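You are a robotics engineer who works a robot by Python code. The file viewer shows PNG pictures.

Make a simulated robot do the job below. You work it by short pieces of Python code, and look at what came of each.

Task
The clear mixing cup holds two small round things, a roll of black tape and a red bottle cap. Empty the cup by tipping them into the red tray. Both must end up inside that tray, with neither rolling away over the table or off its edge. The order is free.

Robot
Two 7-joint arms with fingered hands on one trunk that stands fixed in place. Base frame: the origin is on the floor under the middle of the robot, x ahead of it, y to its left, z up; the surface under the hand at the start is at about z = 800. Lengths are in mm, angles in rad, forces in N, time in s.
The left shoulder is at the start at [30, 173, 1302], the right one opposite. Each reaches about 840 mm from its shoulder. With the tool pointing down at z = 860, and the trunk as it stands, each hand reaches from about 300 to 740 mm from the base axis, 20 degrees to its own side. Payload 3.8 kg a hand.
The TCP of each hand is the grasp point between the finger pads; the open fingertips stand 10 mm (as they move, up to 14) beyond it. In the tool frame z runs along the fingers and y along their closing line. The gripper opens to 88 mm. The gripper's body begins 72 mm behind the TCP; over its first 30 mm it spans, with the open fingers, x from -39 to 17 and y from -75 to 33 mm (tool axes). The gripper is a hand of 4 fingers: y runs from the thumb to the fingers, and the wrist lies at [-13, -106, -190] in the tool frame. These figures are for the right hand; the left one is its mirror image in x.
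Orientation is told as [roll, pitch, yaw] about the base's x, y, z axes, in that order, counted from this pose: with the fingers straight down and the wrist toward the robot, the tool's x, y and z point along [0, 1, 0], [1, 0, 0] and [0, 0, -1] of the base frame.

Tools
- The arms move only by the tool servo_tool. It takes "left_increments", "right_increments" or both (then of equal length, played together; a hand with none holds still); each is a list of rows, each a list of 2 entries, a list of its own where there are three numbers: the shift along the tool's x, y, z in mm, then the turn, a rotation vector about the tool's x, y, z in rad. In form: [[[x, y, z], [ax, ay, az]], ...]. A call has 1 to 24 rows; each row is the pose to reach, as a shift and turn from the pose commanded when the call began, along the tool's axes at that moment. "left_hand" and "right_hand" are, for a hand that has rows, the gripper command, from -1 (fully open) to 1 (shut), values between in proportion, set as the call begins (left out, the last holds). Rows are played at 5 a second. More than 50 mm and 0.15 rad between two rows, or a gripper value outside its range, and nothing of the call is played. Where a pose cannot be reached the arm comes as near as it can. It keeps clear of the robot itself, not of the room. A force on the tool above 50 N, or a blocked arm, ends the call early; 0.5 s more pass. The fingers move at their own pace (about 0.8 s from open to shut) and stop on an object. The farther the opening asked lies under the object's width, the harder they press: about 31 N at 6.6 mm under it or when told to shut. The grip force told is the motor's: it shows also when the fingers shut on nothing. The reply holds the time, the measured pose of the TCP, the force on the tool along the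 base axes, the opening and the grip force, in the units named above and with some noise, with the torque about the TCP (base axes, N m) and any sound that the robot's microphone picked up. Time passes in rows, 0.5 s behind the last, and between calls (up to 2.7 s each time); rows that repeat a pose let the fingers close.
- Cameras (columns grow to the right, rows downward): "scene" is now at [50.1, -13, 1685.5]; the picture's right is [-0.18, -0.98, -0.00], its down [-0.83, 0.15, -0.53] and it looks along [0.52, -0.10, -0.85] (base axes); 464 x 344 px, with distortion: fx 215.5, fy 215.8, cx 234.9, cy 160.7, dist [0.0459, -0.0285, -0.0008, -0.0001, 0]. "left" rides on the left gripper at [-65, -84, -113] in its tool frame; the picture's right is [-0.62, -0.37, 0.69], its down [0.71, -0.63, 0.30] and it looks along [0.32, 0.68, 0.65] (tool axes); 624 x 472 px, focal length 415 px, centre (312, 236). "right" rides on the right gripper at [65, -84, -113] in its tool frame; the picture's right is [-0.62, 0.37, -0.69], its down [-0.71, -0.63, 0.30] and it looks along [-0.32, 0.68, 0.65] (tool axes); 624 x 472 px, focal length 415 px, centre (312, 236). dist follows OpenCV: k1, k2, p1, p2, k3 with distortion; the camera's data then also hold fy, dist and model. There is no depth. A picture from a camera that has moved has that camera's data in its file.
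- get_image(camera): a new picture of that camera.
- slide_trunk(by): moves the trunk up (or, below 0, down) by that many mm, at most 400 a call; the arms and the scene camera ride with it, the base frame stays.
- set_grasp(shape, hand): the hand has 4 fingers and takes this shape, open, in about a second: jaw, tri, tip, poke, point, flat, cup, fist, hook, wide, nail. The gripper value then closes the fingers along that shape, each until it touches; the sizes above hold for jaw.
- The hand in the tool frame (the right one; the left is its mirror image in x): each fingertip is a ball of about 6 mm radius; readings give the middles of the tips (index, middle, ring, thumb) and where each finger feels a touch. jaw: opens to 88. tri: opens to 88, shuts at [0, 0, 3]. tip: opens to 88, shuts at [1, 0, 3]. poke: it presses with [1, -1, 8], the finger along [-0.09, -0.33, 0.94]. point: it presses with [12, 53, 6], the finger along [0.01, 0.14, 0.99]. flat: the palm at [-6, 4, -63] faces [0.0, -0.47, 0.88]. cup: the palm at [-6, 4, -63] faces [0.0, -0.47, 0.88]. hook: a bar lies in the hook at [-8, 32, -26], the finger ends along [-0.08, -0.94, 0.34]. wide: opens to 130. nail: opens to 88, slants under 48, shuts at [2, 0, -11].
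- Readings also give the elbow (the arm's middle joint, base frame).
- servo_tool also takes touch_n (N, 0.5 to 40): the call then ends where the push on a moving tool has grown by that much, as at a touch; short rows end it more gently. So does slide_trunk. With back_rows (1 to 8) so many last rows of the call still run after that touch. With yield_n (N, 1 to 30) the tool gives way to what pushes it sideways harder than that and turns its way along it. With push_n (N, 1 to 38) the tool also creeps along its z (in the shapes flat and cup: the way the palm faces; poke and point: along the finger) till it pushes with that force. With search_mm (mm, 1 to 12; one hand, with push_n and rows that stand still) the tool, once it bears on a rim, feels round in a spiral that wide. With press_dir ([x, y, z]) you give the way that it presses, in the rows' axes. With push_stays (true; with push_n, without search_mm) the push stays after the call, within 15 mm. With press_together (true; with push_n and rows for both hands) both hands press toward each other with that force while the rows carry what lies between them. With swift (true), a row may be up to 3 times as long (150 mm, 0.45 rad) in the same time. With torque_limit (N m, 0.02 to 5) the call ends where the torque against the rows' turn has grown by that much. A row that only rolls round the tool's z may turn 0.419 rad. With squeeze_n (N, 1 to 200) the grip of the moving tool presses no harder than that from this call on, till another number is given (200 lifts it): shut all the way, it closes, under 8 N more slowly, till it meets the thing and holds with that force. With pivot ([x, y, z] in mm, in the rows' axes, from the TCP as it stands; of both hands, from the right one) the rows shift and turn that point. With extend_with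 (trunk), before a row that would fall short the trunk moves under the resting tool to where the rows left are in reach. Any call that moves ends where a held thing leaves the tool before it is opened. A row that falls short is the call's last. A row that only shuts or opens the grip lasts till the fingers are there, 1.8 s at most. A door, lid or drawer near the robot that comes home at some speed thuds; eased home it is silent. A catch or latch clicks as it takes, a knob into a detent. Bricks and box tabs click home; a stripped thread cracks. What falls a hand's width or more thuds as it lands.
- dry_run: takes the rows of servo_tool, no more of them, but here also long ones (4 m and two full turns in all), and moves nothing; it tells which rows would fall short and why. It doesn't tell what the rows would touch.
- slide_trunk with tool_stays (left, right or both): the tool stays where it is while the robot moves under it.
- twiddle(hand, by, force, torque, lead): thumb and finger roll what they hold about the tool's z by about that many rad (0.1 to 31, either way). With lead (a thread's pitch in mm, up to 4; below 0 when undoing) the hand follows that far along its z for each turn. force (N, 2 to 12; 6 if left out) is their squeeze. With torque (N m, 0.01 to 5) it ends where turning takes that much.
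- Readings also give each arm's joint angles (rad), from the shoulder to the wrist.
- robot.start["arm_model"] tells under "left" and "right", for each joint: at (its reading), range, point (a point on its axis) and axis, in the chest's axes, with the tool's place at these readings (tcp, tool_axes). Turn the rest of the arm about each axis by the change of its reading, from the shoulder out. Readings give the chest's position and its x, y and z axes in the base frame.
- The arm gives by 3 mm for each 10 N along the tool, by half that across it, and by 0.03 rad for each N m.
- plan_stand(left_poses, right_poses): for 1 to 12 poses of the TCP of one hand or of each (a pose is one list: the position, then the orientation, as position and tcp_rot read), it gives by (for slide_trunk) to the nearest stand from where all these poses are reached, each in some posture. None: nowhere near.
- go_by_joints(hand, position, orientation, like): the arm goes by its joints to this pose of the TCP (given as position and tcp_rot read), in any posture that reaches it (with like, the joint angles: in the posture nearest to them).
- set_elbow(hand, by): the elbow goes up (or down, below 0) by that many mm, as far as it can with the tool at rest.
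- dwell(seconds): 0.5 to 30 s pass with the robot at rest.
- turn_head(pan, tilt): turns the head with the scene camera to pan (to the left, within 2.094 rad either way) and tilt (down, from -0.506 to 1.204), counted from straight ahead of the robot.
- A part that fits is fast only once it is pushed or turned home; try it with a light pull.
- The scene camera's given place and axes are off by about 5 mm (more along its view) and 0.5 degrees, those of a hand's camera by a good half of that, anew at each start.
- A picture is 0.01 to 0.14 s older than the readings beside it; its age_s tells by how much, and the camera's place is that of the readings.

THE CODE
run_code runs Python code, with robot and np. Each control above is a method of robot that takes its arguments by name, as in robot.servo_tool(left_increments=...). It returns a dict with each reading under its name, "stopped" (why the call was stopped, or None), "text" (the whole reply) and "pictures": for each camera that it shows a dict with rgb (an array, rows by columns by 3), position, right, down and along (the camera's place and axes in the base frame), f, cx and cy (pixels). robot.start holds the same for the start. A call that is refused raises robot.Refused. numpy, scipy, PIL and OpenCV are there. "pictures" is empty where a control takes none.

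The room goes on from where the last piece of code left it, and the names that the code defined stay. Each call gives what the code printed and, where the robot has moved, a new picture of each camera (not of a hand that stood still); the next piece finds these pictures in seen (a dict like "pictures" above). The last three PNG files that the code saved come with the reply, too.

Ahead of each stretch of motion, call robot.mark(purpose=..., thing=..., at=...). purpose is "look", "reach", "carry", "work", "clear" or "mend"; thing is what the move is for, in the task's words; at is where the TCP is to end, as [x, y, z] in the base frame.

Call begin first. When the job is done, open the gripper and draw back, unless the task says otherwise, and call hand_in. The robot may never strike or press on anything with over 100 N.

Request:
begin()

```text
The code runs in /workdir/runs/start0.
time: 0.0
left_position: [514.6, 26.1, 1179.2]
left_tcp_rot: [0.0, 0.0, 0.0]
left_ft_force: [-0.4, 0.6, 0.2]
left_moment: [-0.03, 0.01, 0.02]
left_opening: 87.5
left_grasp_force: 0.1
left_shape: jaw
left_fingertips: [[-4.1, 48.5, 1.9], [8.5, 50.0, 3.0], [23.2, 50.1, -0.1], [0.3, -50.1, 1.9]]
left_joint angles: [-1.058, 0.836, -0.909, 1.951, 0.571, 0.119, -0.162]
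left_elbow: [178.9, 48.6, 1560.4]
right_position: [317.9, -380.3, 1151.1]
right_tcp_rot: [0.001, 0.0, 0.0]
right_ft_force: [0.0, -0.6, -1.0]
right_moment: [-0.02, -0.01, -0.01]
right_opening: 87.6
right_grasp_force: 0.0
right_shape: jaw
right_fingertips: [[4.1, 48.9, 2.5], [-8.9, 50.1, 3.5], [-23.2, 49.6, 0.4], [0.6, -49.0, 1.1]]
right_joint angles: [2.155, 0.244, 1.456, 2.417, -0.623, 0.009, -0.29]
right_elbow: [14.4, -362.5, 1563.3]
trunk travel left (down, up): [-309.0, 281.0]
chest position: [-0.4, 0.0, 1301.3]
chest axes: [[1.0, 0.0, -0.0002], [0.0, 1.0, 0.0001], [0.0002, -0.0001, 1.0]]
head pan, tilt: [-0.182, 1.009]
at 0 s; pictures: scene, right, left
```

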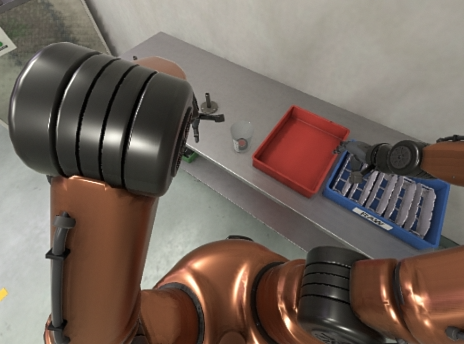

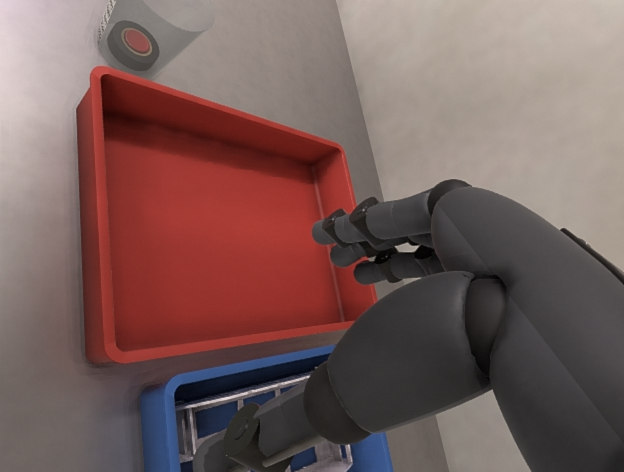

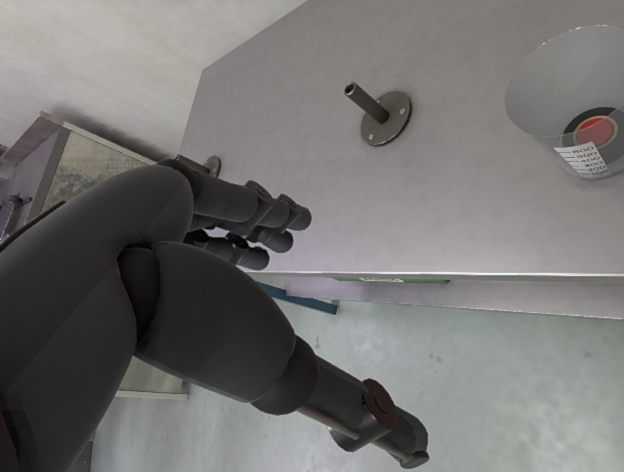

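```python
import numpy as np, cv2
from PIL import Image
S=robot.start
print(S.keys())
for k,p in S['pictures'].items():
    print(k,{a:(b if a!='rgb' else b.shape) for a,b in p.items()})
print(S['arm_model'])
def up(p,box,s,name):
    x0,y0,x1,y1=box
    im=Image.fromarray(p['rgb']).crop(box).resize(((x1-x0)*s,(y1-y0)*s),Image.BICUBIC)
    im.save(name)
up(S['pictures']['scene'],(170,60,464,260),4,'a.png')
up(S['pictures']['left'],(444,0,624,200),5,'b.png')
up(S['pictures']['right'],(60,0,260,130),5,'c.png')
```

```text
dict_keys(['stopped', 'text', 'time', 'left_position', 'left_tcp_rot', 'left_ft_force', 'left_moment', 'left_opening', 'left_grasp_force', 'left_shape', 'left_fingertips', 'left_joint angles', 'left_elbow', 'right_position', 'right_tcp_rot', 'right_ft_force', 'right_moment', 'right_opening', 'right_grasp_force', 'right_shape', 'right_fingertips', 'right_joint angles', 'right_elbow', 'trunk travel left (down, up)', 'chest position', 'chest axes', 'head pan, tilt', 'pictures', 'arm_model'])
scene {'position': array([  50.1,  -13. , 1685.5]), 'right': array([-1.804e-01, -9.836e-01, -1.000e-04]), 'down': array([-0.8325,  0.1527, -0.5326]), 'along': array([ 0.5239, -0.096 , -0.8464]), 'f': 215.5, 'cx': 234.9, 'cy': 160.7, 'fy': 215.8, 'dist': array([ 0.0459, -0.0285, -0.0008, -0.0001,  0.    ]), 'model': 'radial', 'age_s': 0.045, 'rgb': (344, 464, 3)}
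right {'position': array([ 234.6, -314.2, 1263.2]), 'right': array([ 0.3692, -0.621 ,  0.6915]), 'down': array([-0.6302, -0.7141, -0.3049]), 'along': array([ 0.6832, -0.3231, -0.6549]), 'f': 415.2, 'cx': 312.0, 'cy': 236.0, 'age_s': 0.037, 'rgb': (472, 624, 3)}
left {'position': array([ 429.8,  -39.3, 1291.6]), 'right': array([-0.3668, -0.6212, -0.6925]), 'down': array([-0.6301,  0.7136, -0.3063]), 'along': array([ 0.6845,  0.324 , -0.653 ]), 'f': 415.2, 'cx': 312.0, 'cy': 236.0, 'age_s': 0.045, 'rgb': (472, 624, 3)}
{'left': {'at': [-1.05767, 0.83549, -0.90897, 1.95093, 0.57107, 0.11903, -0.16266], 'range': [[-2.25147, 2.25147], [-1.46608, 2.05949], [-2.56563, 2.56563], [0.03491, 2.56563], [-2.86234, 2.86234], [-2.00713, 2.00713], [-3.00197, 3.00197]], 'point': [[29.8, 119.4, -148.3], [29.7, 173.6, 0.2], [64.9, 137.2, 82.6], [178.6, 47.5, 259.4], [268.2, 35.2, 212.9], [408.0, 39.1, 66.7], [450.2, 39.1, 10.8]], 'axis': [[-0.0002, 0.343, 0.9393], [0.8713, 0.4611, -0.1682], [-0.3638, 0.3768, -0.8519], [0.2756, 0.9171, 0.288], [-0.6913, -0.0191, 0.7224], [-0.1292, 0.9868, -0.0976], [-0.602, 0.0001, 0.7985]], 'slides': [False, False, False, False, False, False, False], 'tcp': [514.0, 26.5, -123.1], 'tool_axes': [[0.0001, 1.0, -0.0001], [1.0, -0.0001, 0.0002], [0.0002, -0.0001, -1.0]]}, 'right': {'at': [2.15618, 0.24504, 1.45508, 2.41641, -0.62273, 0.00873, -0.28955], 'range': [[-2.25147, 2.25147], [-1.46608, 2.05949], [-2.56563, 2.56563], [0.03491, 2.56563], [-2.86234, 2.86234], [-2.00713, 2.00713], [-3.00197, 3.00197]], 'point': [[29.8, -119.1, -148.3], [29.7, -173.3, 0.3], [16.8, -223.8, 81.7], [13.7, -362.8, 263.0], [88.8, -391.1, 200.7], [212.0, -391.6, 40.2], [254.1, -391.6, -15.8]], 'axis': [[0.0002, 0.3428, -0.9394], [0.8336, -0.519, -0.1892], [-0.1342, -0.5225, 0.842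], [0.6285, 0.6121, 0.48], [0.6086, -0.0026, -0.7935], [0.2279, 0.9584, 0.1717], [0.6019, -0.0001, -0.7986]], 'slides': [False, False, False, False, False, False, False], 'tcp': [317.9, -379.0, -149.7], 'tool_axes': [[-0.0001, 1.0, -0.0002], [1.0, 0.0001, 0.0001], [0.0001, -0.0002, -1.0]]}}
at 0 s; pictures: a.png, b.png, c.png
```

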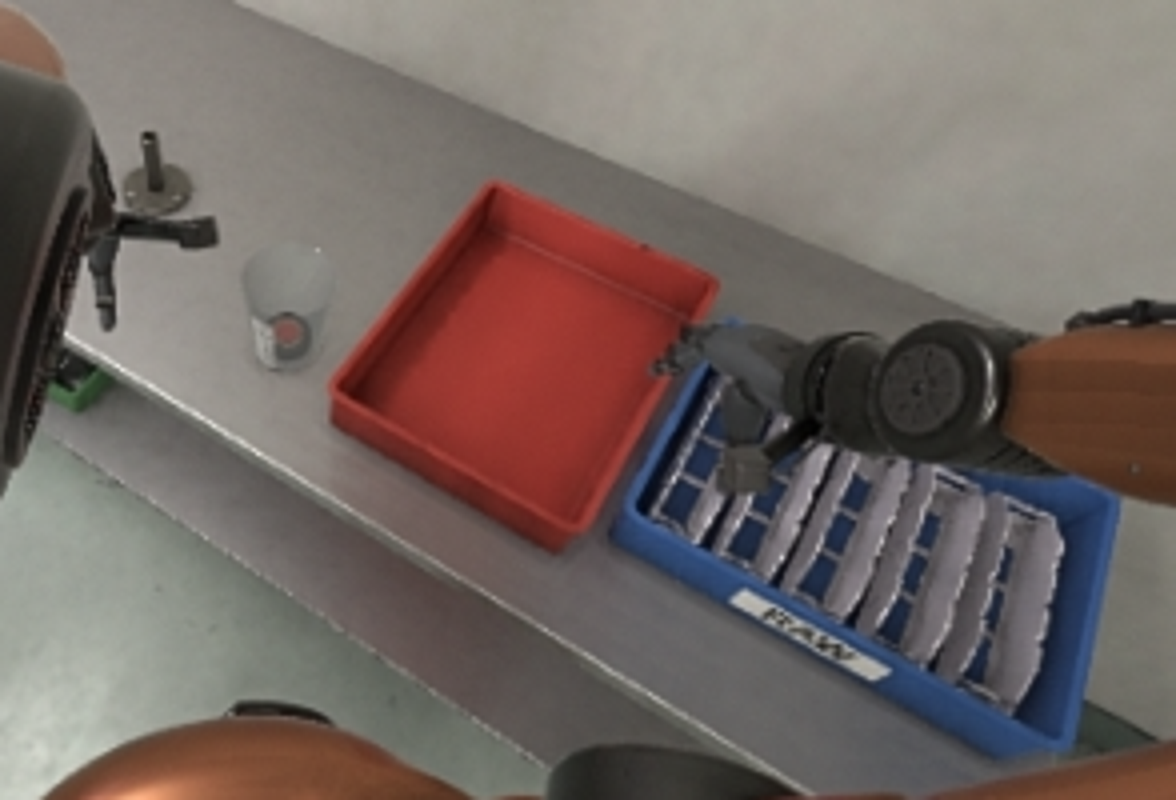

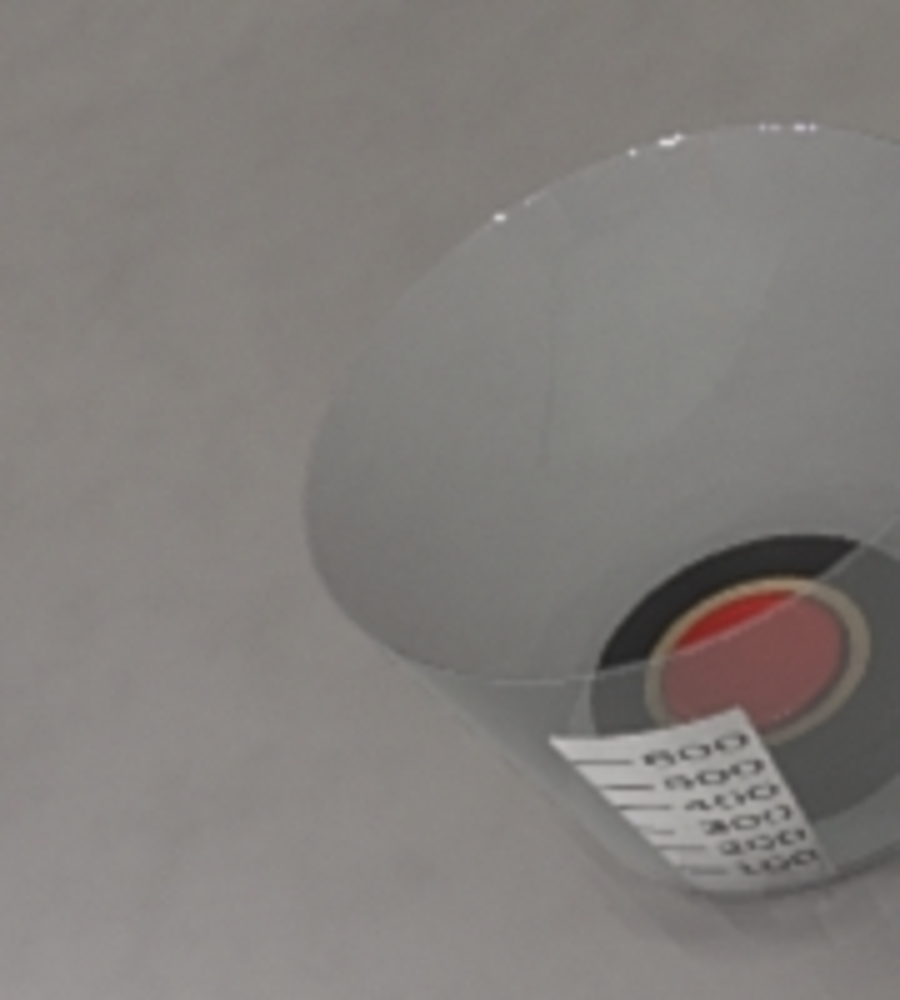

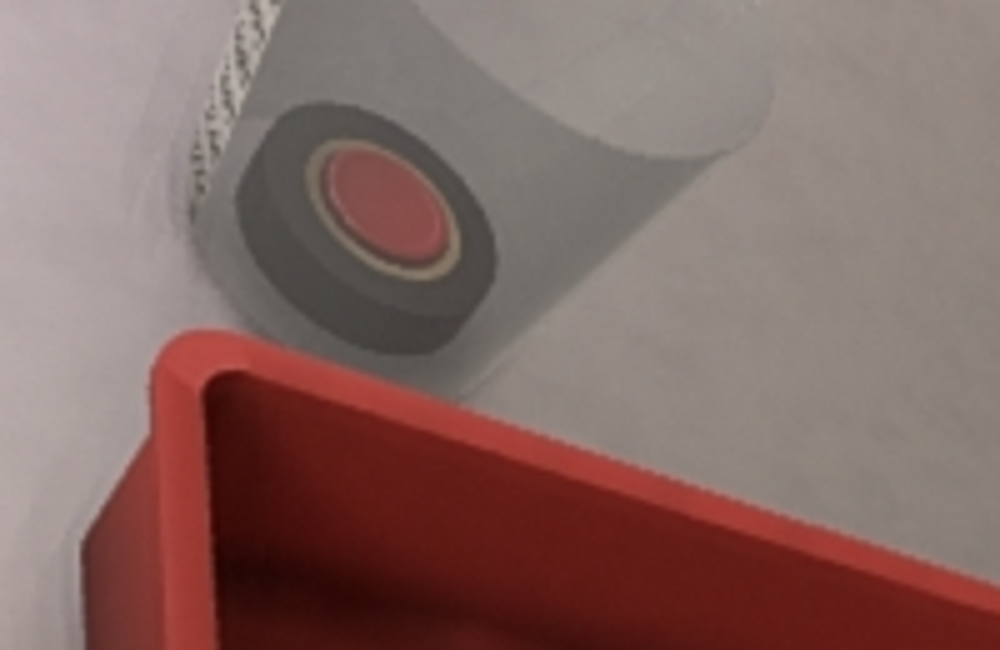

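```python
from scipy.spatial.transform import Rotation as Rot
from scipy.optimize import least_squares
def Kd(p):
    K=np.array([[p['f'],0,p['cx']],[0,p.get('fy',p['f']),p['cy']],[0,0,1.]])
    d=np.array(p.get('dist',np.zeros(5)),float)
    return K,d
def Rc(p): return np.array([p['right'],p['down'],p['along']],float)
def ray(p,u,v):
    K,d=Kd(p)
    x=cv2.undistortPoints(np.array([[[u,v]]],float),K,d)[0,0]
    r=Rc(p).T@np.array([x[0],x[1],1.])
    return np.array(p['position'],float),r/np.linalg.norm(r)
def proj(p,X):
    K,d=Kd(p); X=np.atleast_2d(X).astype(float)
    Xc=(X-p['position'])@Rc(p).T
    return cv2.projectPoints(Xc,np.zeros(3),np.zeros(3),K,d)[0][:,0]
def onz(p,u,v,z):
    o,r=ray(p,u,v); return o+r*(z-o[2])/r[2]
def tri(obs):
    A=np.zeros((3,3));b=np.zeros(3);L=[]
    for p,u,v in obs:
        o,r=ray(p,u,v);M=np.eye(3)-np.outer(r,r);A+=M;b+=M@o;L.append((o,M))
    X=np.linalg.solve(A,b)
    return X.round(1),[round(float(np.linalg.norm(M@(X-o))),1) for o,M in L]
P=S['pictures'];sc,L,R=P['scene'],P['left'],P['right']
def c(x0,y0,s,u,v): return (x0+(u+.5)/s-.5,y0+(v+.5)/s-.5)
print('cap',tri([(sc,*c(170,60,4,288,331)),(L,*c(444,0,5,755,660)),(R,*c(60,0,5,387,203))]))
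print('tray near-left top',tri([(sc,*c(170,60,4,333,388)),(R,*c(60,0,5,185,350))]))
print('tray far-left top',tri([(sc,*c(170,60,4,492,183)),(R,341,146)]))
print('tray near-right top',tri([(sc,*c(170,60,4,582,533)),(R,110,360)]))
print('peg top',tri([(sc,*c(170,60,4,149,136)),(L,350,89)]))
print('peg base',tri([(sc,*c(170,60,4,158,190)),(L,386,118)]))
up(R,(60,40,400,400),3,'a.png')
up(sc,(215,100,275,165),14,'b.png')
up(L,(300,0,624,300),3,'c.png')
```

```text
cap (array([ 691.9, -163.4,  819.2]), [4.1, 4.9, 1.8])
tray near-left top (array([ 560.6, -189. ,  872.2]), [0.3, 0.3])
tray far-left top (array([ 826.9, -461.7,  883.8]), [1.1, 1.1])
tray near-right top (array([ 348.9, -401.3,  863.1]), [2.2, 2.2])
peg top (array([908.3, -30.7, 958.5]), [0.7, 0.7])
peg base (array([833.6, -32.1, 941.5]), [2.1, 2.1])
at 0 s; pictures: a.png, b.png, c.png
```

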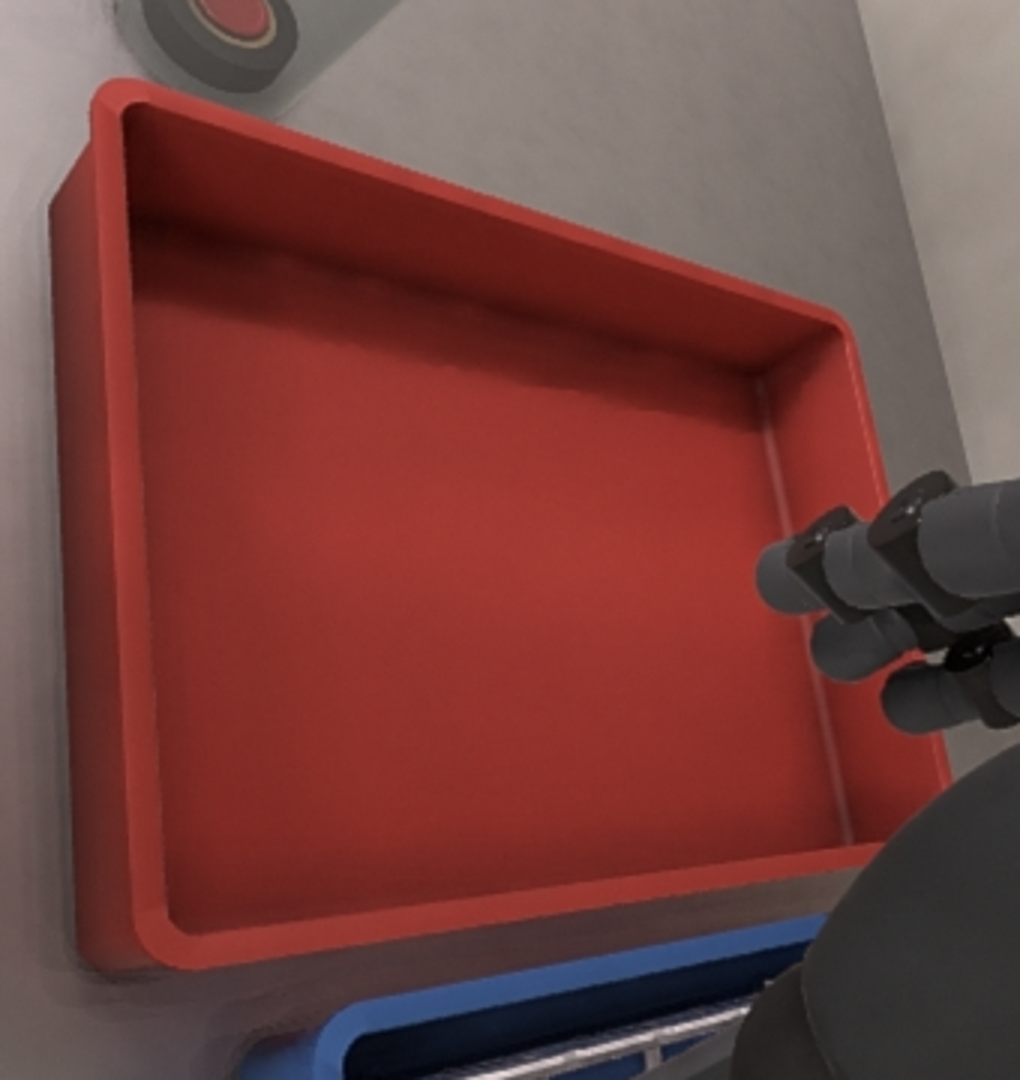

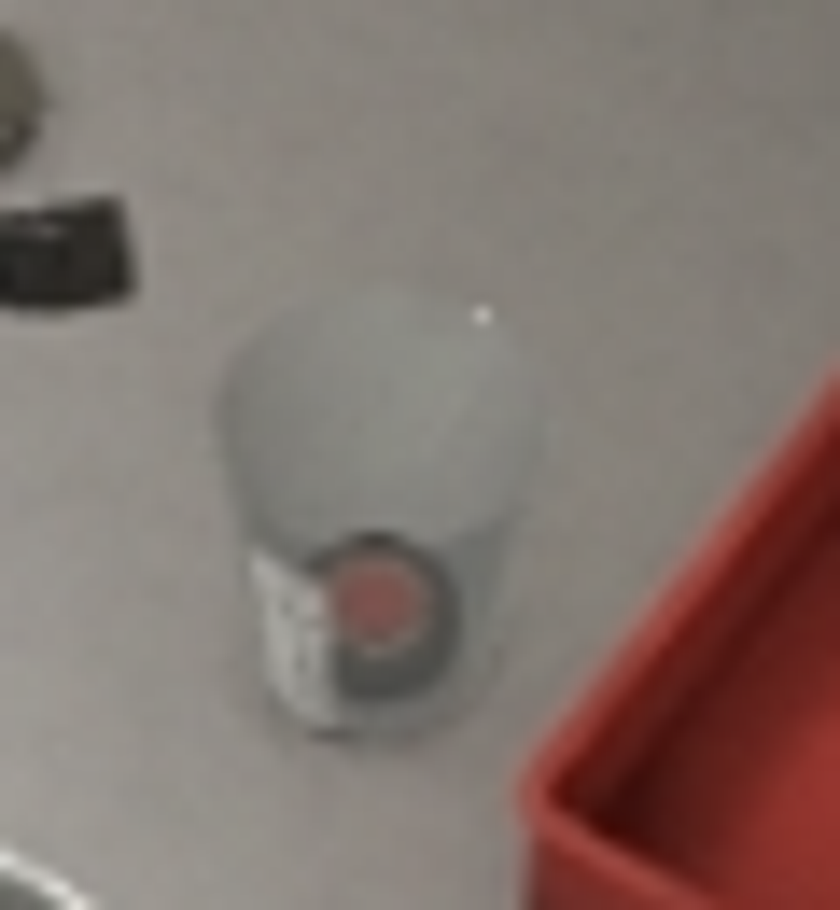

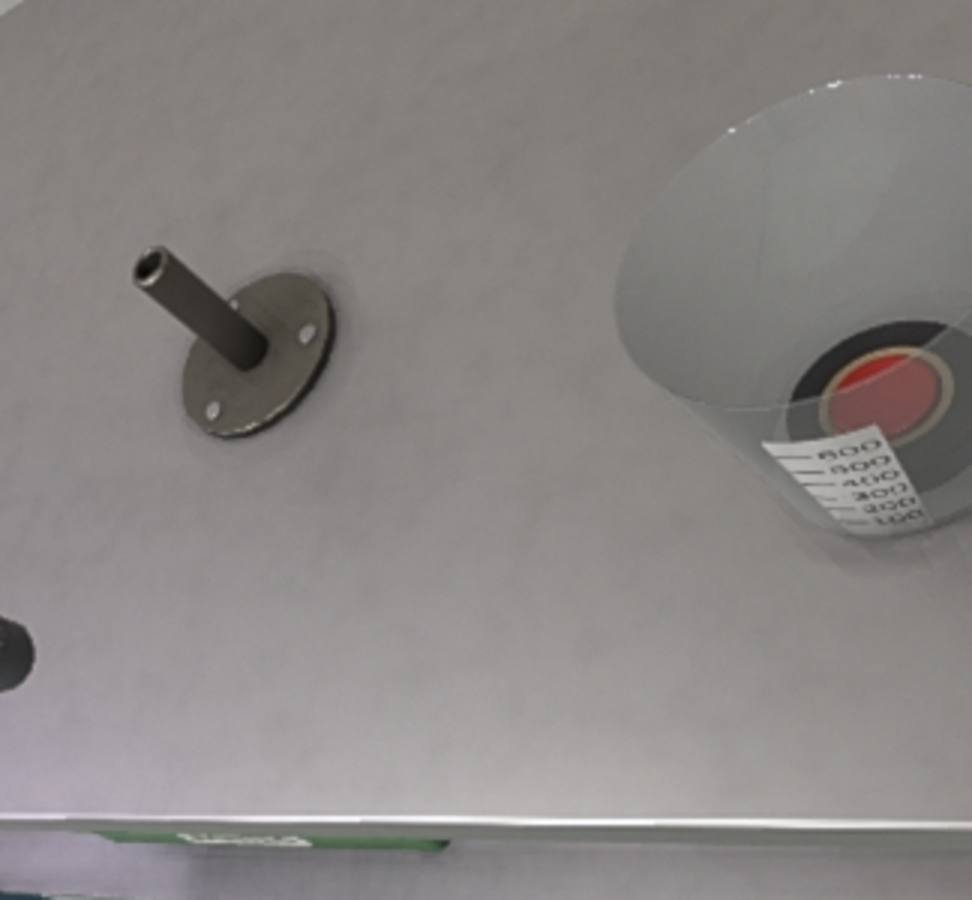

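```python
def avg(cam,n=6):
    ims=[robot.get_image(camera=cam)['pictures'][cam] for _ in range(n)]
    p=dict(ims[-1]); p['rgb']=np.mean([i['rgb'].astype(float) for i in ims],0).round().astype(np.uint8)
    return p
sc=avg('scene');L=avg('left');R=avg('right')
for p in (sc,L,R): print(p['position'],p['along'])
def upc(p,box,s,name,gain=2.0,pts=None):
    x0,y0,x1,y1=box
    a=p['rgb'][y0:y1,x0:x1].astype(float)
    m=np.median(a); a=np.clip((a-m)*gain+128,0,255).astype(np.uint8)
    im=np.array(Image.fromarray(a).resize(((x1-x0)*s,(y1-y0)*s),Image.BICUBIC))
    if pts is not None:
        for u,v in pts:
            if abs(u)<5000 and abs(v)<5000: cv2.circle(im,(int(round((u-x0+.5)*s-.5)),int(round((v-y0+.5)*s-.5))),1,(0,255,0),-1)
    Image.fromarray(im).save(name)
upc(sc,(215,100,275,165),14,'a.png',3)
upc(L,(484,0,624,200),5,'b.png',3)
upc(R,(80,0,240,100),6,'c.png',3)
```

```text
[  50.1  -13.  1685.5] [ 0.5239 -0.096  -0.8464]
[ 429.8  -39.3 1291.6] [ 0.6845  0.324  -0.653 ]
[ 234.6 -314.2 1263.2] [ 0.6832 -0.3231 -0.6549]
at 0 s; pictures: a.png, b.png, c.png
```

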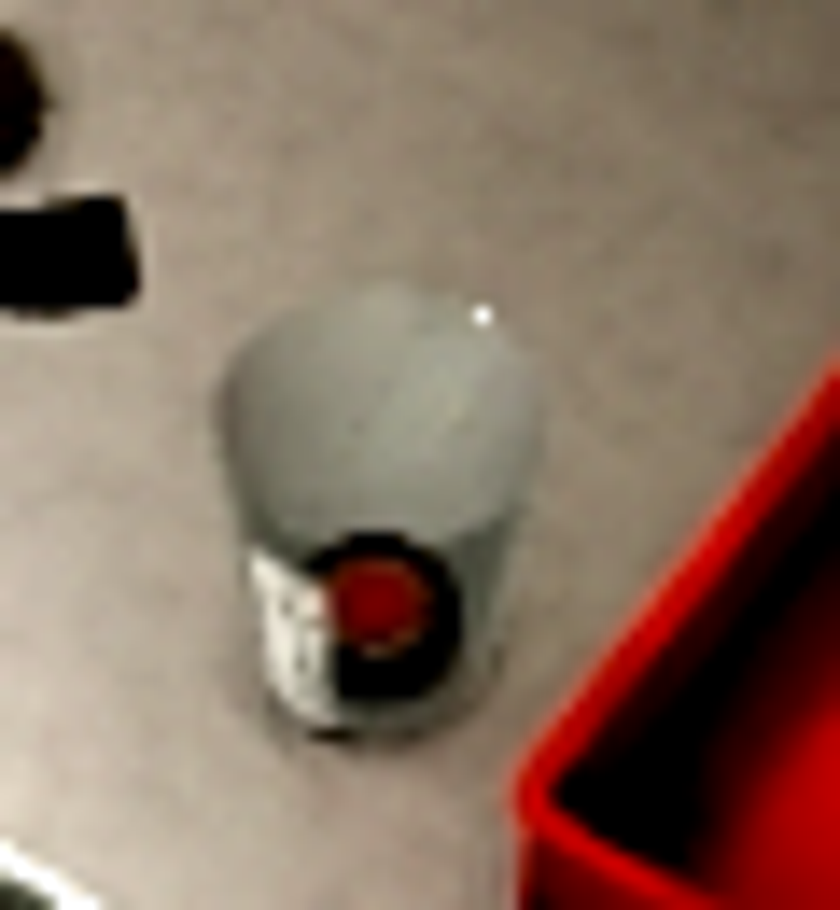

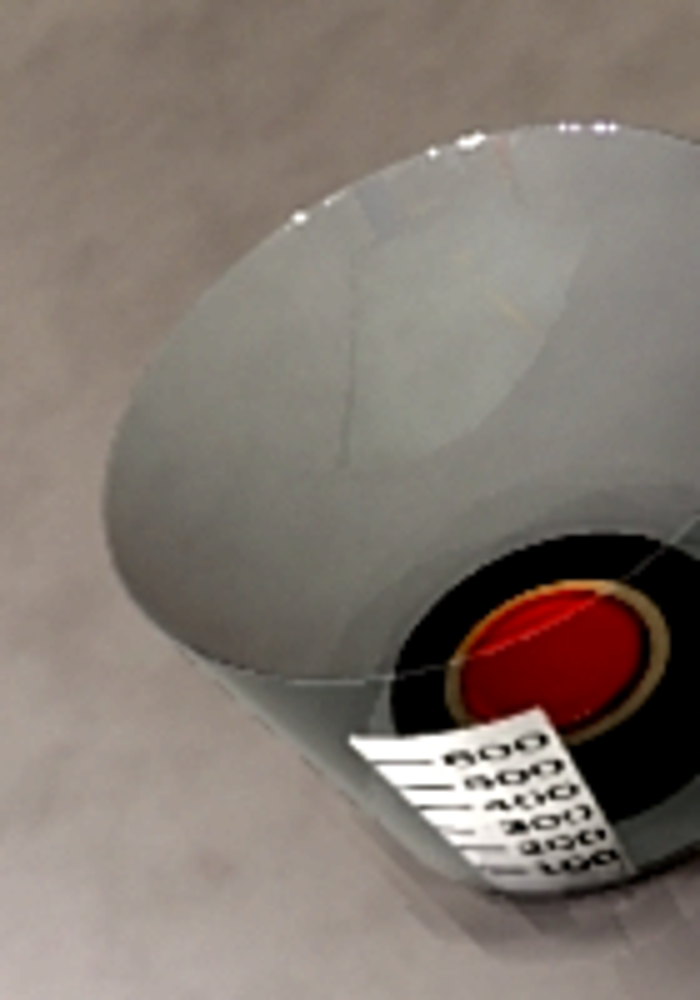

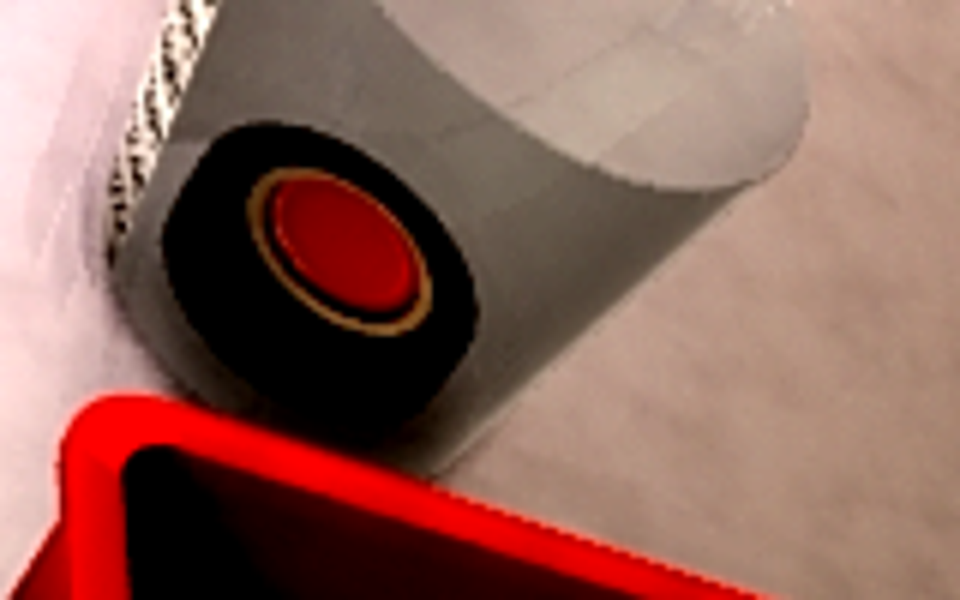

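```python
th=np.linspace(0,2*np.pi,720,endpoint=False)
def circ(cx,cy,z,r,t=th): return np.c_[cx+r*np.cos(t),cy+r*np.sin(t),np.full(len(t),z)]
rimL=[c(484,0,5,*q) for q in [(300,217),(433,152),(570,126),(680,138),(200,300),(130,400),(104,500),(130,590),(200,657),(310,682),(400,675),(540,632),(620,585),(690,525)]]
rimR=[c(80,0,6,*q) for q in [(375,3),(440,68),(520,128),(600,168),(690,190),(760,180),(800,140),(808,90),(795,25)]]
rimS=[c(215,100,14,*q) for q in [(216,415),(245,340),(310,295),(390,282),(482,315),(530,370),(543,430),(510,505),(450,540),(260,525)]]
botL=[c(484,0,5,*q) for q in [(430,870),(490,892),(560,897),(640,878),(695,850)]]
botR=[c(80,0,6,*q) for q in [(110,270),(130,325),(175,385)]]
botS=[c(215,100,14,*q) for q in [(270,700),(320,738),(390,742),(460,715),(497,665)]]
def dmin(p,pts,C):
    q=proj(p,C); return [np.min(np.linalg.norm(q-np.array(a),axis=1)) for a in pts]
def res(x):
    cx,cy,zt,rt,zb,rb=x
    T=circ(cx,cy,zt,rt);B=circ(cx,cy,zb,rb)
    return np.r_[dmin(L,rimL,T),dmin(R,rimR,T),dmin(sc,rimS,T),dmin(L,botL,B),dmin(R,botR,B),dmin(sc,botS,B)]
f=least_squares(res,[692,-163,930,55,800,42],diff_step=1e-3,x_scale=1)
print(f.x.round(1),np.round(f.fun,1))
cx,cy,zt,rt,zb,rb=f.x
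CC=np.r_[circ(cx,cy,zt,rt)[::8],circ(cx,cy,zb,rb)[::8]]
upc(sc,(215,100,275,165),14,'a.png',3,proj(sc,CC))
upc(L,(484,0,624,200),5,'b.png',3,proj(L,CC))
upc(R,(80,0,240,100),6,'c.png',3,proj(R,CC))
```

```text
[ 697.5 -164.2  918.2   56.1  786.3   42. ] [1.7 1.7 1.7 2.  1.8 1.6 1.1 0.6 0.6 1.1 1.3 0.6 0.6 0.8 3.2 2.5 1.6 0.5
 0.8 2.  3.1 3.6 3.7 0.1 1.  1.1 1.  1.3 1.1 0.2 1.2 1.6 2.3 0.7 0.3 0.7
 1.7 2.5 1.9 1.3 0.5 1.2 1.6 1.3 1.3 1.2]
at 0 s; pictures: a.png, b.png, c.png
```

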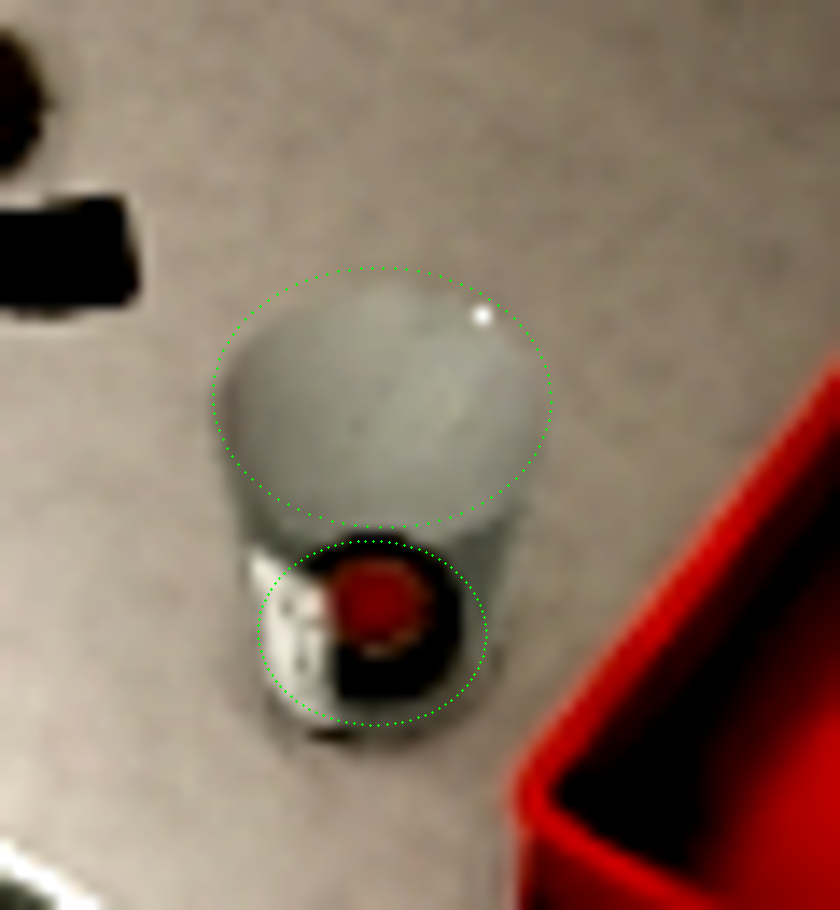

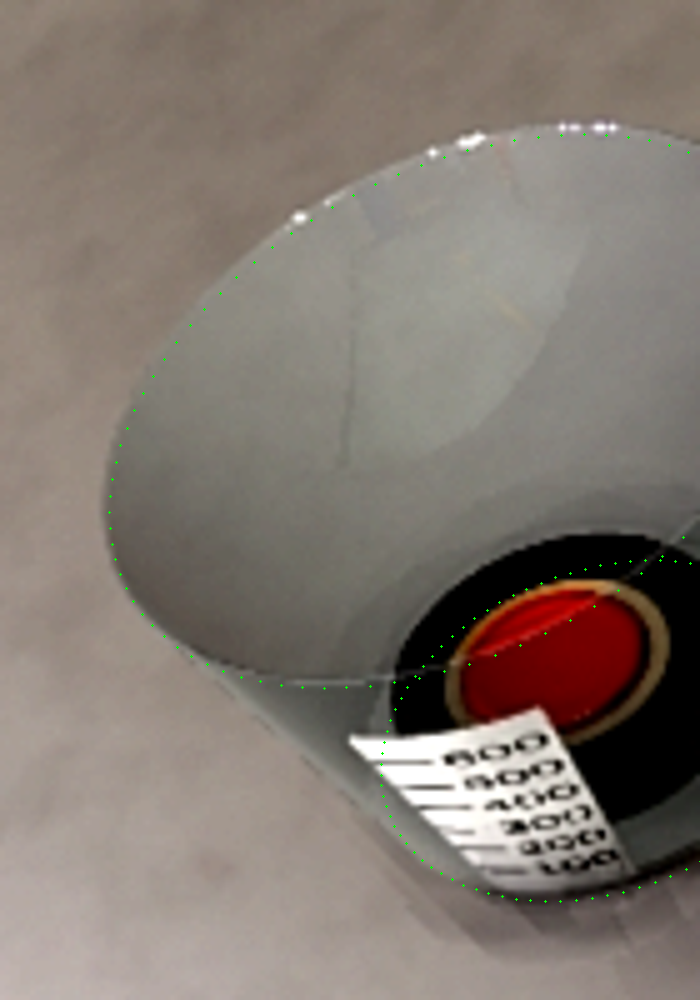

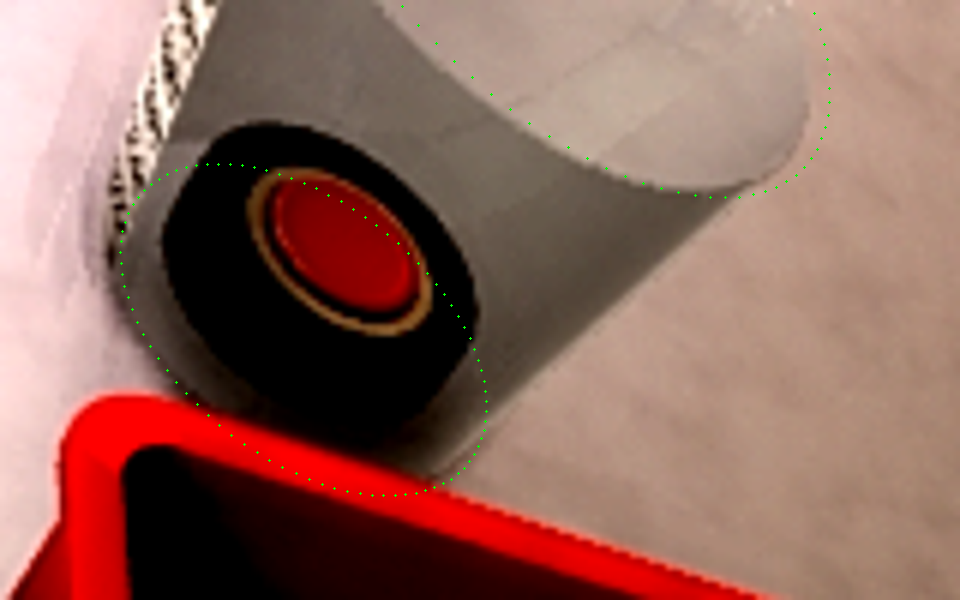

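```python
up(sc,(240,95,360,210),8,'a.png')
up(sc,(310,120,464,265),6,'b.png')
up(R,(0,0,624,472),2,'c.png')
print(robot.start['text'][:200])
print([m for m in dir(robot) if not m.startswith('_')])
```

```text
time: 0.0
left_position: [514.6, 26.1, 1179.2]
left_tcp_rot: [0.0, 0.0, 0.0]
left_ft_force: [-0.4, 0.6, 0.2]
left_moment: [-0.03, 0.01, 0.02]
left_opening: 87.5
left_grasp_force: 0.1
left_shape: jaw
l
['Refused', 'start']
at 0 s; pictures: a.png, b.png, c.png
```

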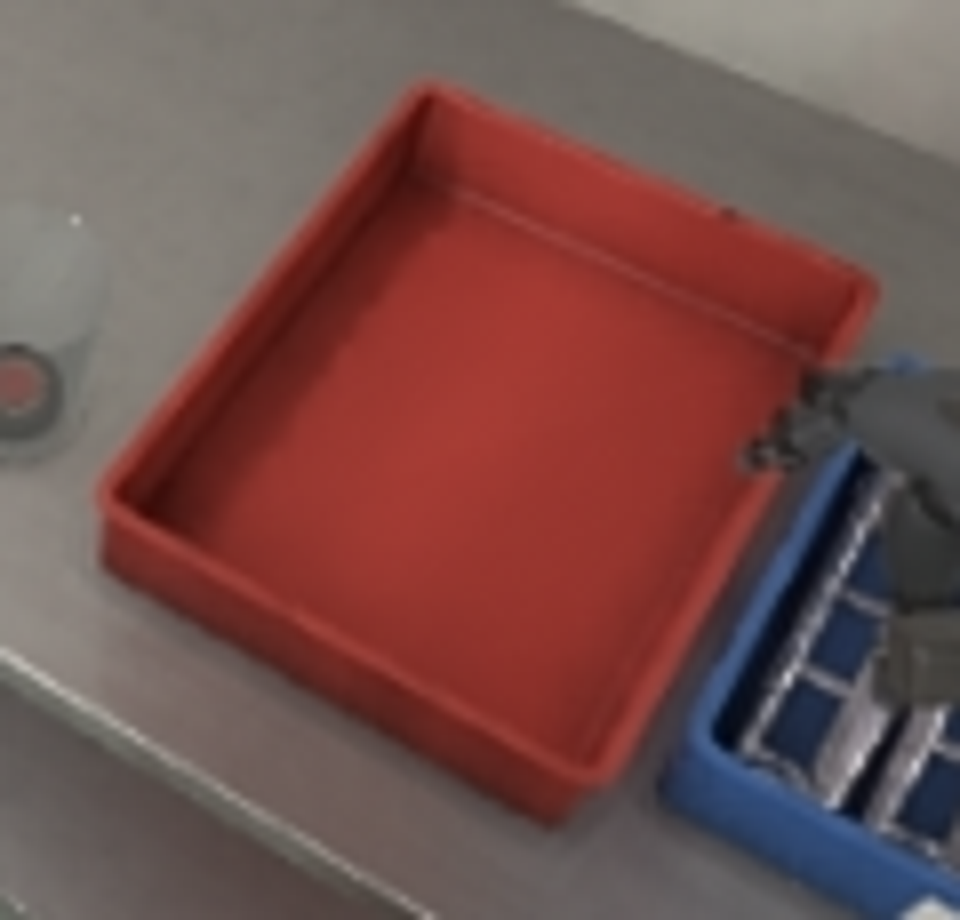

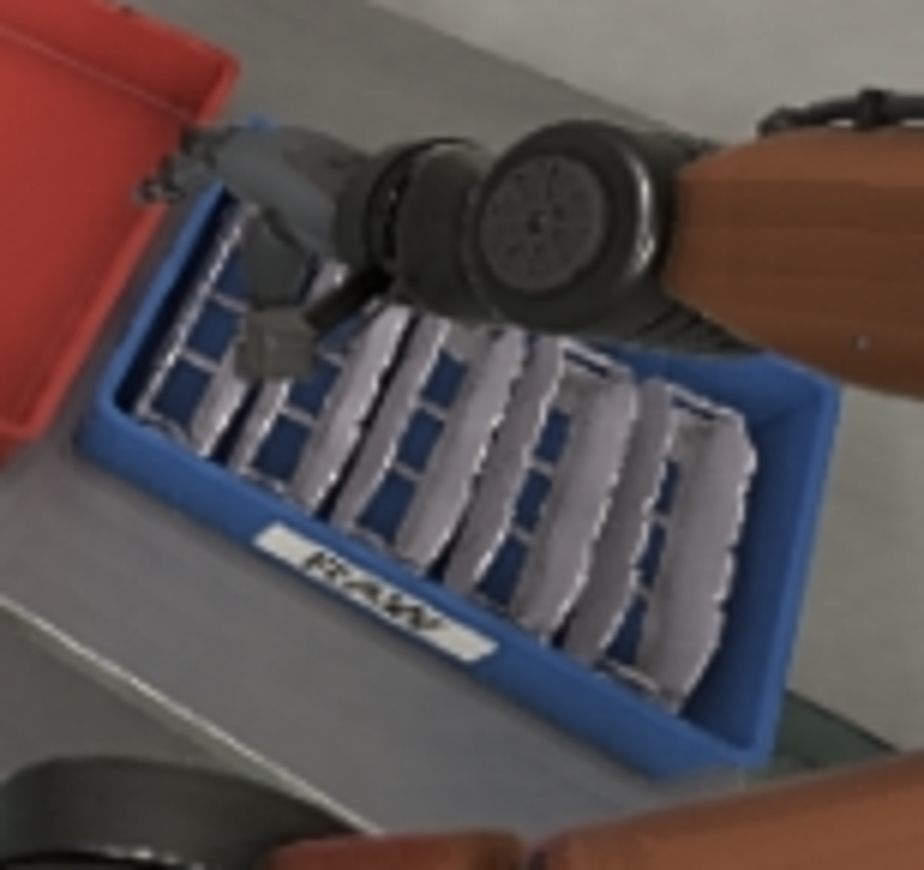

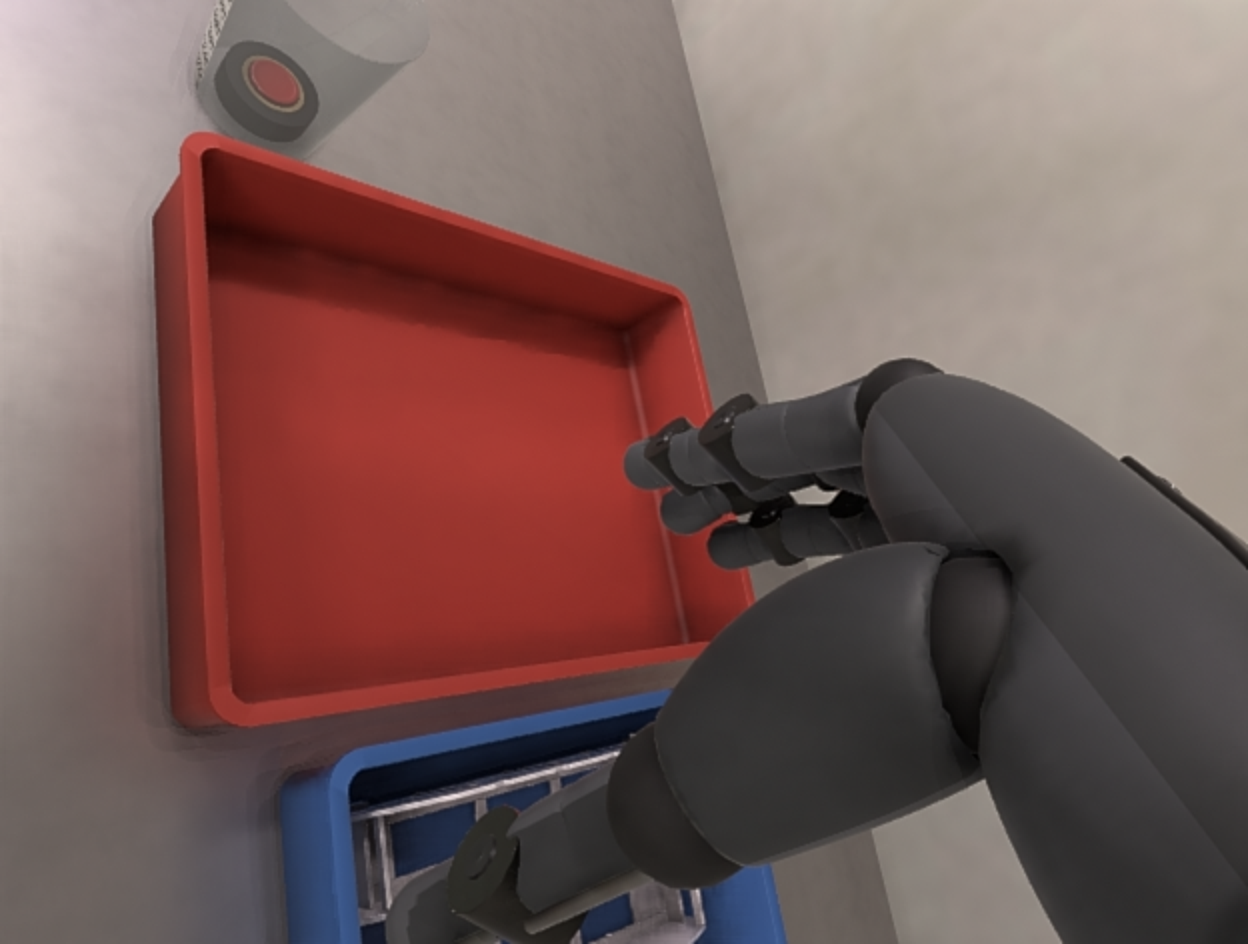

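```python
def pert(p,d):
    q=dict(p); Rm=Rot.from_rotvec(d[3:6]).as_matrix()
    q['position']=np.array(p['position'])+d[:3]
    for k in('right','down','along'): q[k]=Rm@np.array(p[k])
    return q
def lined(p,pts,A,B):
    # angular distance (px) of pixel rays from plane through camera and line AB
    o=np.array(p['position']);n=np.cross(A-o,B-o);n/=np.linalg.norm(n)
    return [p['f']*(ray(p,*a)[1]@n) for a in pts]
def circd(p,pts,cx,cy,z,r):
    out=[]
    for a in pts:
        X=onz(p,*a,z); d=np.hypot(X[0]-cx,X[1]-cy)-r
        out.append(d*p['f']/np.linalg.norm(X-p['position'])*0.85)
    return out
s8=lambda u,v:c(240,95,8,u,v); r2=lambda u,v:c(0,0,2,u,v); r3=lambda u,v:c(60,40,3,u,v)
trayS={'left':[s8(110,470),s8(255,280),s8(405,92)],'far':[s8(450,84),s8(660,176),s8(860,268)],'right':[s8(872,312),s8(700,622),s8(620,765)],'front':[s8(130,530),s8(350,655),s8(570,782)]}
trayR={'left':[r3(160,85),r3(500,195),r3(820,302)],'far':[r3(858,345),r3(888,490),r3(950,780)],'right':[r3(220,968),r3(550,916),r3(860,868)],'front':[r3(92,130),r3(112,520),r3(133,900)]}
edgeS=[s8(5,655),s8(210,782),s8(425,915),c(310,120,6,5,598),c(310,120,6,370,828)]
edgeL=[c(300,0,3,5,821),c(300,0,3,500,822),c(300,0,3,965,825)]
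backS=[s8(560,2),s8(955,172),c(170,60,4,240,2)]
backR=[r2(672,2),r2(765,390),r2(895,935)]
capobs=[c(215,100,14,377,600),c(484,0,5,557,662),c(80,0,6,340,250)]
def res(x,show=False):
    s,l,r=pert(sc,x[0:6]),pert(L,x[6:12]),pert(R,x[12:18])
    cx,cy,zt,rt,rb,zT, ox,oy,ya,le,wi,zr, ef,eb,yt, px,py,pz=x[18:]
    e1=np.array([np.cos(ya),np.sin(ya),0]);e2=np.array([-np.sin(ya),np.cos(ya),0]);O=np.array([ox,oy,zr])
    ln={'left':(O,O+e1*le),'far':(O+e1*le,O+e1*le-e2*wi),'right':(O-e2*wi,O-e2*wi+e1*le),'front':(O,O-e2*wi)}
    out=[]
    for k in ln: out+=list(np.array(lined(s,trayS[k],*ln[k]))/.5)+list(np.array(lined(r,trayR[k],*ln[k]))/.7)
    t1=np.array([np.cos(yt),np.sin(yt),0]);t2=np.array([-np.sin(yt),np.cos(yt),0]);Z=np.array([0,0,zT])
    out+=list(np.array(lined(s,edgeS,Z+t1*ef,Z+t1*ef+t2*100)+lined(l,edgeL,Z+t1*ef,Z+t1*ef+t2*100))/.7)
    out+=list(np.array(lined(s,backS,Z+t1*eb,Z+t1*eb+t2*100)+lined(r,backR,Z+t1*eb,Z+t1*eb+t2*100))/1.)
    for p,a,b,sg in((l,rimL,botL,.6),(r,rimR,botR,.6),(s,rimS,botS,.6)):
        out+=list(np.array(circd(p,a,cx,cy,zt,rt))/sg)+list(np.array(circd(p,b,cx,cy,zT+1,rb))/1.2)
    for p,a in zip((s,l,r),capobs): out+=list((proj(p,[px,py,pz])[0]-a)/.5)
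    out+=list(x[0:3]/4)+list(x[3:6]/.006)+list(x[6:9]/2.2)+list(x[9:12]/.0035)+list(x[12:15]/2.2)+list(x[15:18]/.0035)+[(zT-800)/8]
    return np.array(out)
x0=np.r_[np.zeros(18),695,-164,922,55,42,797,560,-185,-.8,380,300,872,420,1100,-.8,692,-163,819]
f=least_squares(res,x0,x_scale=np.r_[[1,1,1,.002,.002,.002]*3,[1]*8,.003,[1]*5,.003,1,1,1],loss='soft_l1')
sd=np.sqrt(np.diag(np.linalg.inv(f.jac.T@f.jac)))
np.set_printoptions(suppress=True,linewidth=160)
print(f.x[:18].reshape(3,6).round(4))
for n,v,s_ in zip('cx cy zt rt rb zT ox oy ya le wi zr ef eb yt px py pz'.split(),f.x[18:],sd[18:]): print(n,round(v,3),round(s_,3))
print(f.fun.round(1))
BA=f.x.copy()
s_,l_,r_=pert(sc,BA[0:6]),pert(L,BA[6:12]),pert(R,BA[12:18])
print('peg base',onz(l_,386,118,805),onz(s_,*c(170,60,4,158,190),805))
print('bin corner',tri([(s_,*s8(700,735)),(r_,*r2(338,762))]))
print('tray floor far-left',tri([(s_,*s8(415,172)),(r_,*r3(760,375))]))
```

```text
[[ 2.2688 -1.9879  1.7638 -0.003  -0.0006  0.0055]
 [-1.7053  0.9859 -1.2486  0.0009  0.0036 -0.001 ]
 [ 0.7988 -0.3662  0.8839 -0.0009 -0.0003 -0.0018]]
cx 693.073 4.158
cy -162.914 2.176
zt 919.672 3.829
rt 56.038 0.618
rb 45.733 2.222
zT 796.836 5.152
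ox 568.083 4.665
oy -177.053 2.423
ya -0.785 0.004
le 417.252 5.325
wi 317.036 3.852
zr 868.351 5.693
ef 452.232 3.003
eb 1148.868 9.334
yt -0.785 0.004
px 692.786 4.555
py -163.32 2.325
pz 817.247 5.088
[ 1.   0.   0.2  0.6 -0.8 -0.7 -0.4 -0.7  0.  -0.7  0.2  1.2  0.2 -0.3 -0.8 -0.1  0.   0.5  0.4  0.2  0.6  0.   0.1 -0.4  0.2  0.  -0.1  0.5 -0.4 -0.4  0.3
 -0.  -0.  -0.5  0.4  0.1  0.1 -0.2 -0.  -0.3 -0.4  0.1  0.3  0.5  0.3 -0.7 -0.1 -0.3 -0.4  0.5  0.4 -0.1 -0.3  0.1  0.4  0.1 -0.4  0.4  0.1 -0.1 -0.6 -0.4
  0.4  0.8  0.2 -0.9 -0.9 -0.1  0.4 -0.5 -0.2  0.5  0.9  0.1 -0.6 -0.6  0.   0.1  1.5  0.1  0.5  0.3  0.3  0.3 -0.6  0.5  0.1  0.1  0.3 -0.1  0.6 -0.5  0.4
 -0.5 -0.1  0.9 -0.8  0.4 -0.6  0.3  1.  -0.3  0.4 -0.2  0.4 -0.3 -0.1 -0.5 -0.4]
peg base [985.95399266 -31.09941152 805.        ] [981.12690047 -33.03680427 805.        ]
bin corner (array([ 358. , -445.8,  899.2]), [0.1, 0.1])
tray floor far-left (array([ 815.7, -464.1,  824.4]), [0.2, 0.2])
at 0 s; pictures: none, as the robot has not moved
```

```python
R0=np.array([[0,1,0],[1,0,0],[0,0,-1.]]).T
def rpy2R(rpy): return Rot.from_euler('xyz',rpy).as_matrix()@R0
def R2rpy(Rm): return Rot.from_matrix(Rm@R0.T).as_euler('xyz')
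pR=np.array(S['right_position']);RR=rpy2R(S['right_tcp_rot'])
def toolpt(p,u,v,x,pos=pR,Rm=RR):
    o,r=ray(p,u,v);o=Rm.T@(o-pos);r=Rm.T@r
    return (o+r*(x-o[0])/r[0]).round(0)
for n,q,x in[('itip',(648,463),4),('dip',(672,455),5),('pip',(732,435),6),('mcp',(895,400),8),('prox inner',(800,475),6),('prox inner2',(860,465),6),('palm edge',(865,470),8),('palm edge2',(890,540),8),('ttip',(415,915),0),('tip',(487,865),0),('tmcp',(670,810),0),('tcmc',(965,640),0),('thenar',(790,585),0),('thenar2',(700,655),0),('thenar3',(900,545),0),('tprox',(560,795),0)]:
    print(n,toolpt(R,*r2(*q),x))
AM=S['arm_model']
def fk(side,q,chest=np.array([0,0,1301.3])):
    m=AM[side];Rm=np.eye(3);t=np.zeros(3);pts=[]
    for i in range(7):
        a=np.array(m['axis'][i]);a=a/np.linalg.norm(a);p=np.array(m['point'][i])
        pts.append(Rm@p+t+chest)
        Ri=Rot.from_rotvec(a*(q[i]-m['at'][i])).as_matrix()
        t=Rm@(p-Ri@p)+t;Rm=Rm@Ri
    return Rm@np.array(m['tcp'])+t+chest,Rm@np.array(m['tool_axes']).T,np.array(pts)
print(fk('right',S['right_joint angles']))
print(fk('right',np.zeros(7)))
```

```text
itip [ 4. 48.  6.]
dip [ 5. 44. -4.]
pip [  6.  40. -23.]
mcp [  8.  25. -61.]
prox inner [  6.  17. -45.]
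prox inner2 [  6.  14. -56.]
palm edge [  8.   9. -59.]
palm edge2 [  8.  -8. -66.]
ttip [  0. -53.   8.]
tip [  0. -45.  -4.]
tmcp [  0. -38. -36.]
tcmc [  0. -18. -72.]
thenar [  0.  -2. -44.]
thenar2 [  0. -12. -31.]
thenar3 [  0.   1. -62.]
tprox [  0. -34. -13.]
(array([ 318.17711146, -378.31528353, 1151.75493412]), array([[-0.00308311,  0.99999524, -0.00017315],
       [ 0.99999456,  0.00308288, -0.00119425],
       [-0.0011937 , -0.00017681, -0.9999993 ]]), array([[  29.8       , -119.1       , 1153.        ],
       [  29.69997102, -173.3000758 , 1301.59997233],
       [  16.87681538, -223.74622715, 1383.04549089],
       [  14.00305146, -362.57277658, 1564.48206563],
       [  89.1687668 , -390.73387032, 1502.19837567],
       [ 212.36715462, -391.04227211, 1341.69665565],
       [ 254.4516385 , -390.97235309, 1285.68503786]]))
(array([  59.30454285, -447.81361942, 2090.6011148 ]), array([[-0.00014784, -0.79869061,  0.60174192],
       [ 0.93941582, -0.20637587, -0.27369138],
       [ 0.34277972,  0.56524537,  0.75033309]]), array([[  29.8       , -119.1       , 1153.        ],
       [  29.78563305, -173.38941319, 1301.56739013],
       [  29.71658979, -206.47302066, 1392.38638676],
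       [  65.15866471, -283.84657706, 1604.41820535],
       [  29.69481475, -316.51511998, 1693.84567121],
       [  29.59948696, -385.82508305, 1883.93738574],
       [  29.67761997, -409.85681662, 1949.7468051 ]]))
at 0 s; pictures: none, as the robot has not moved
```

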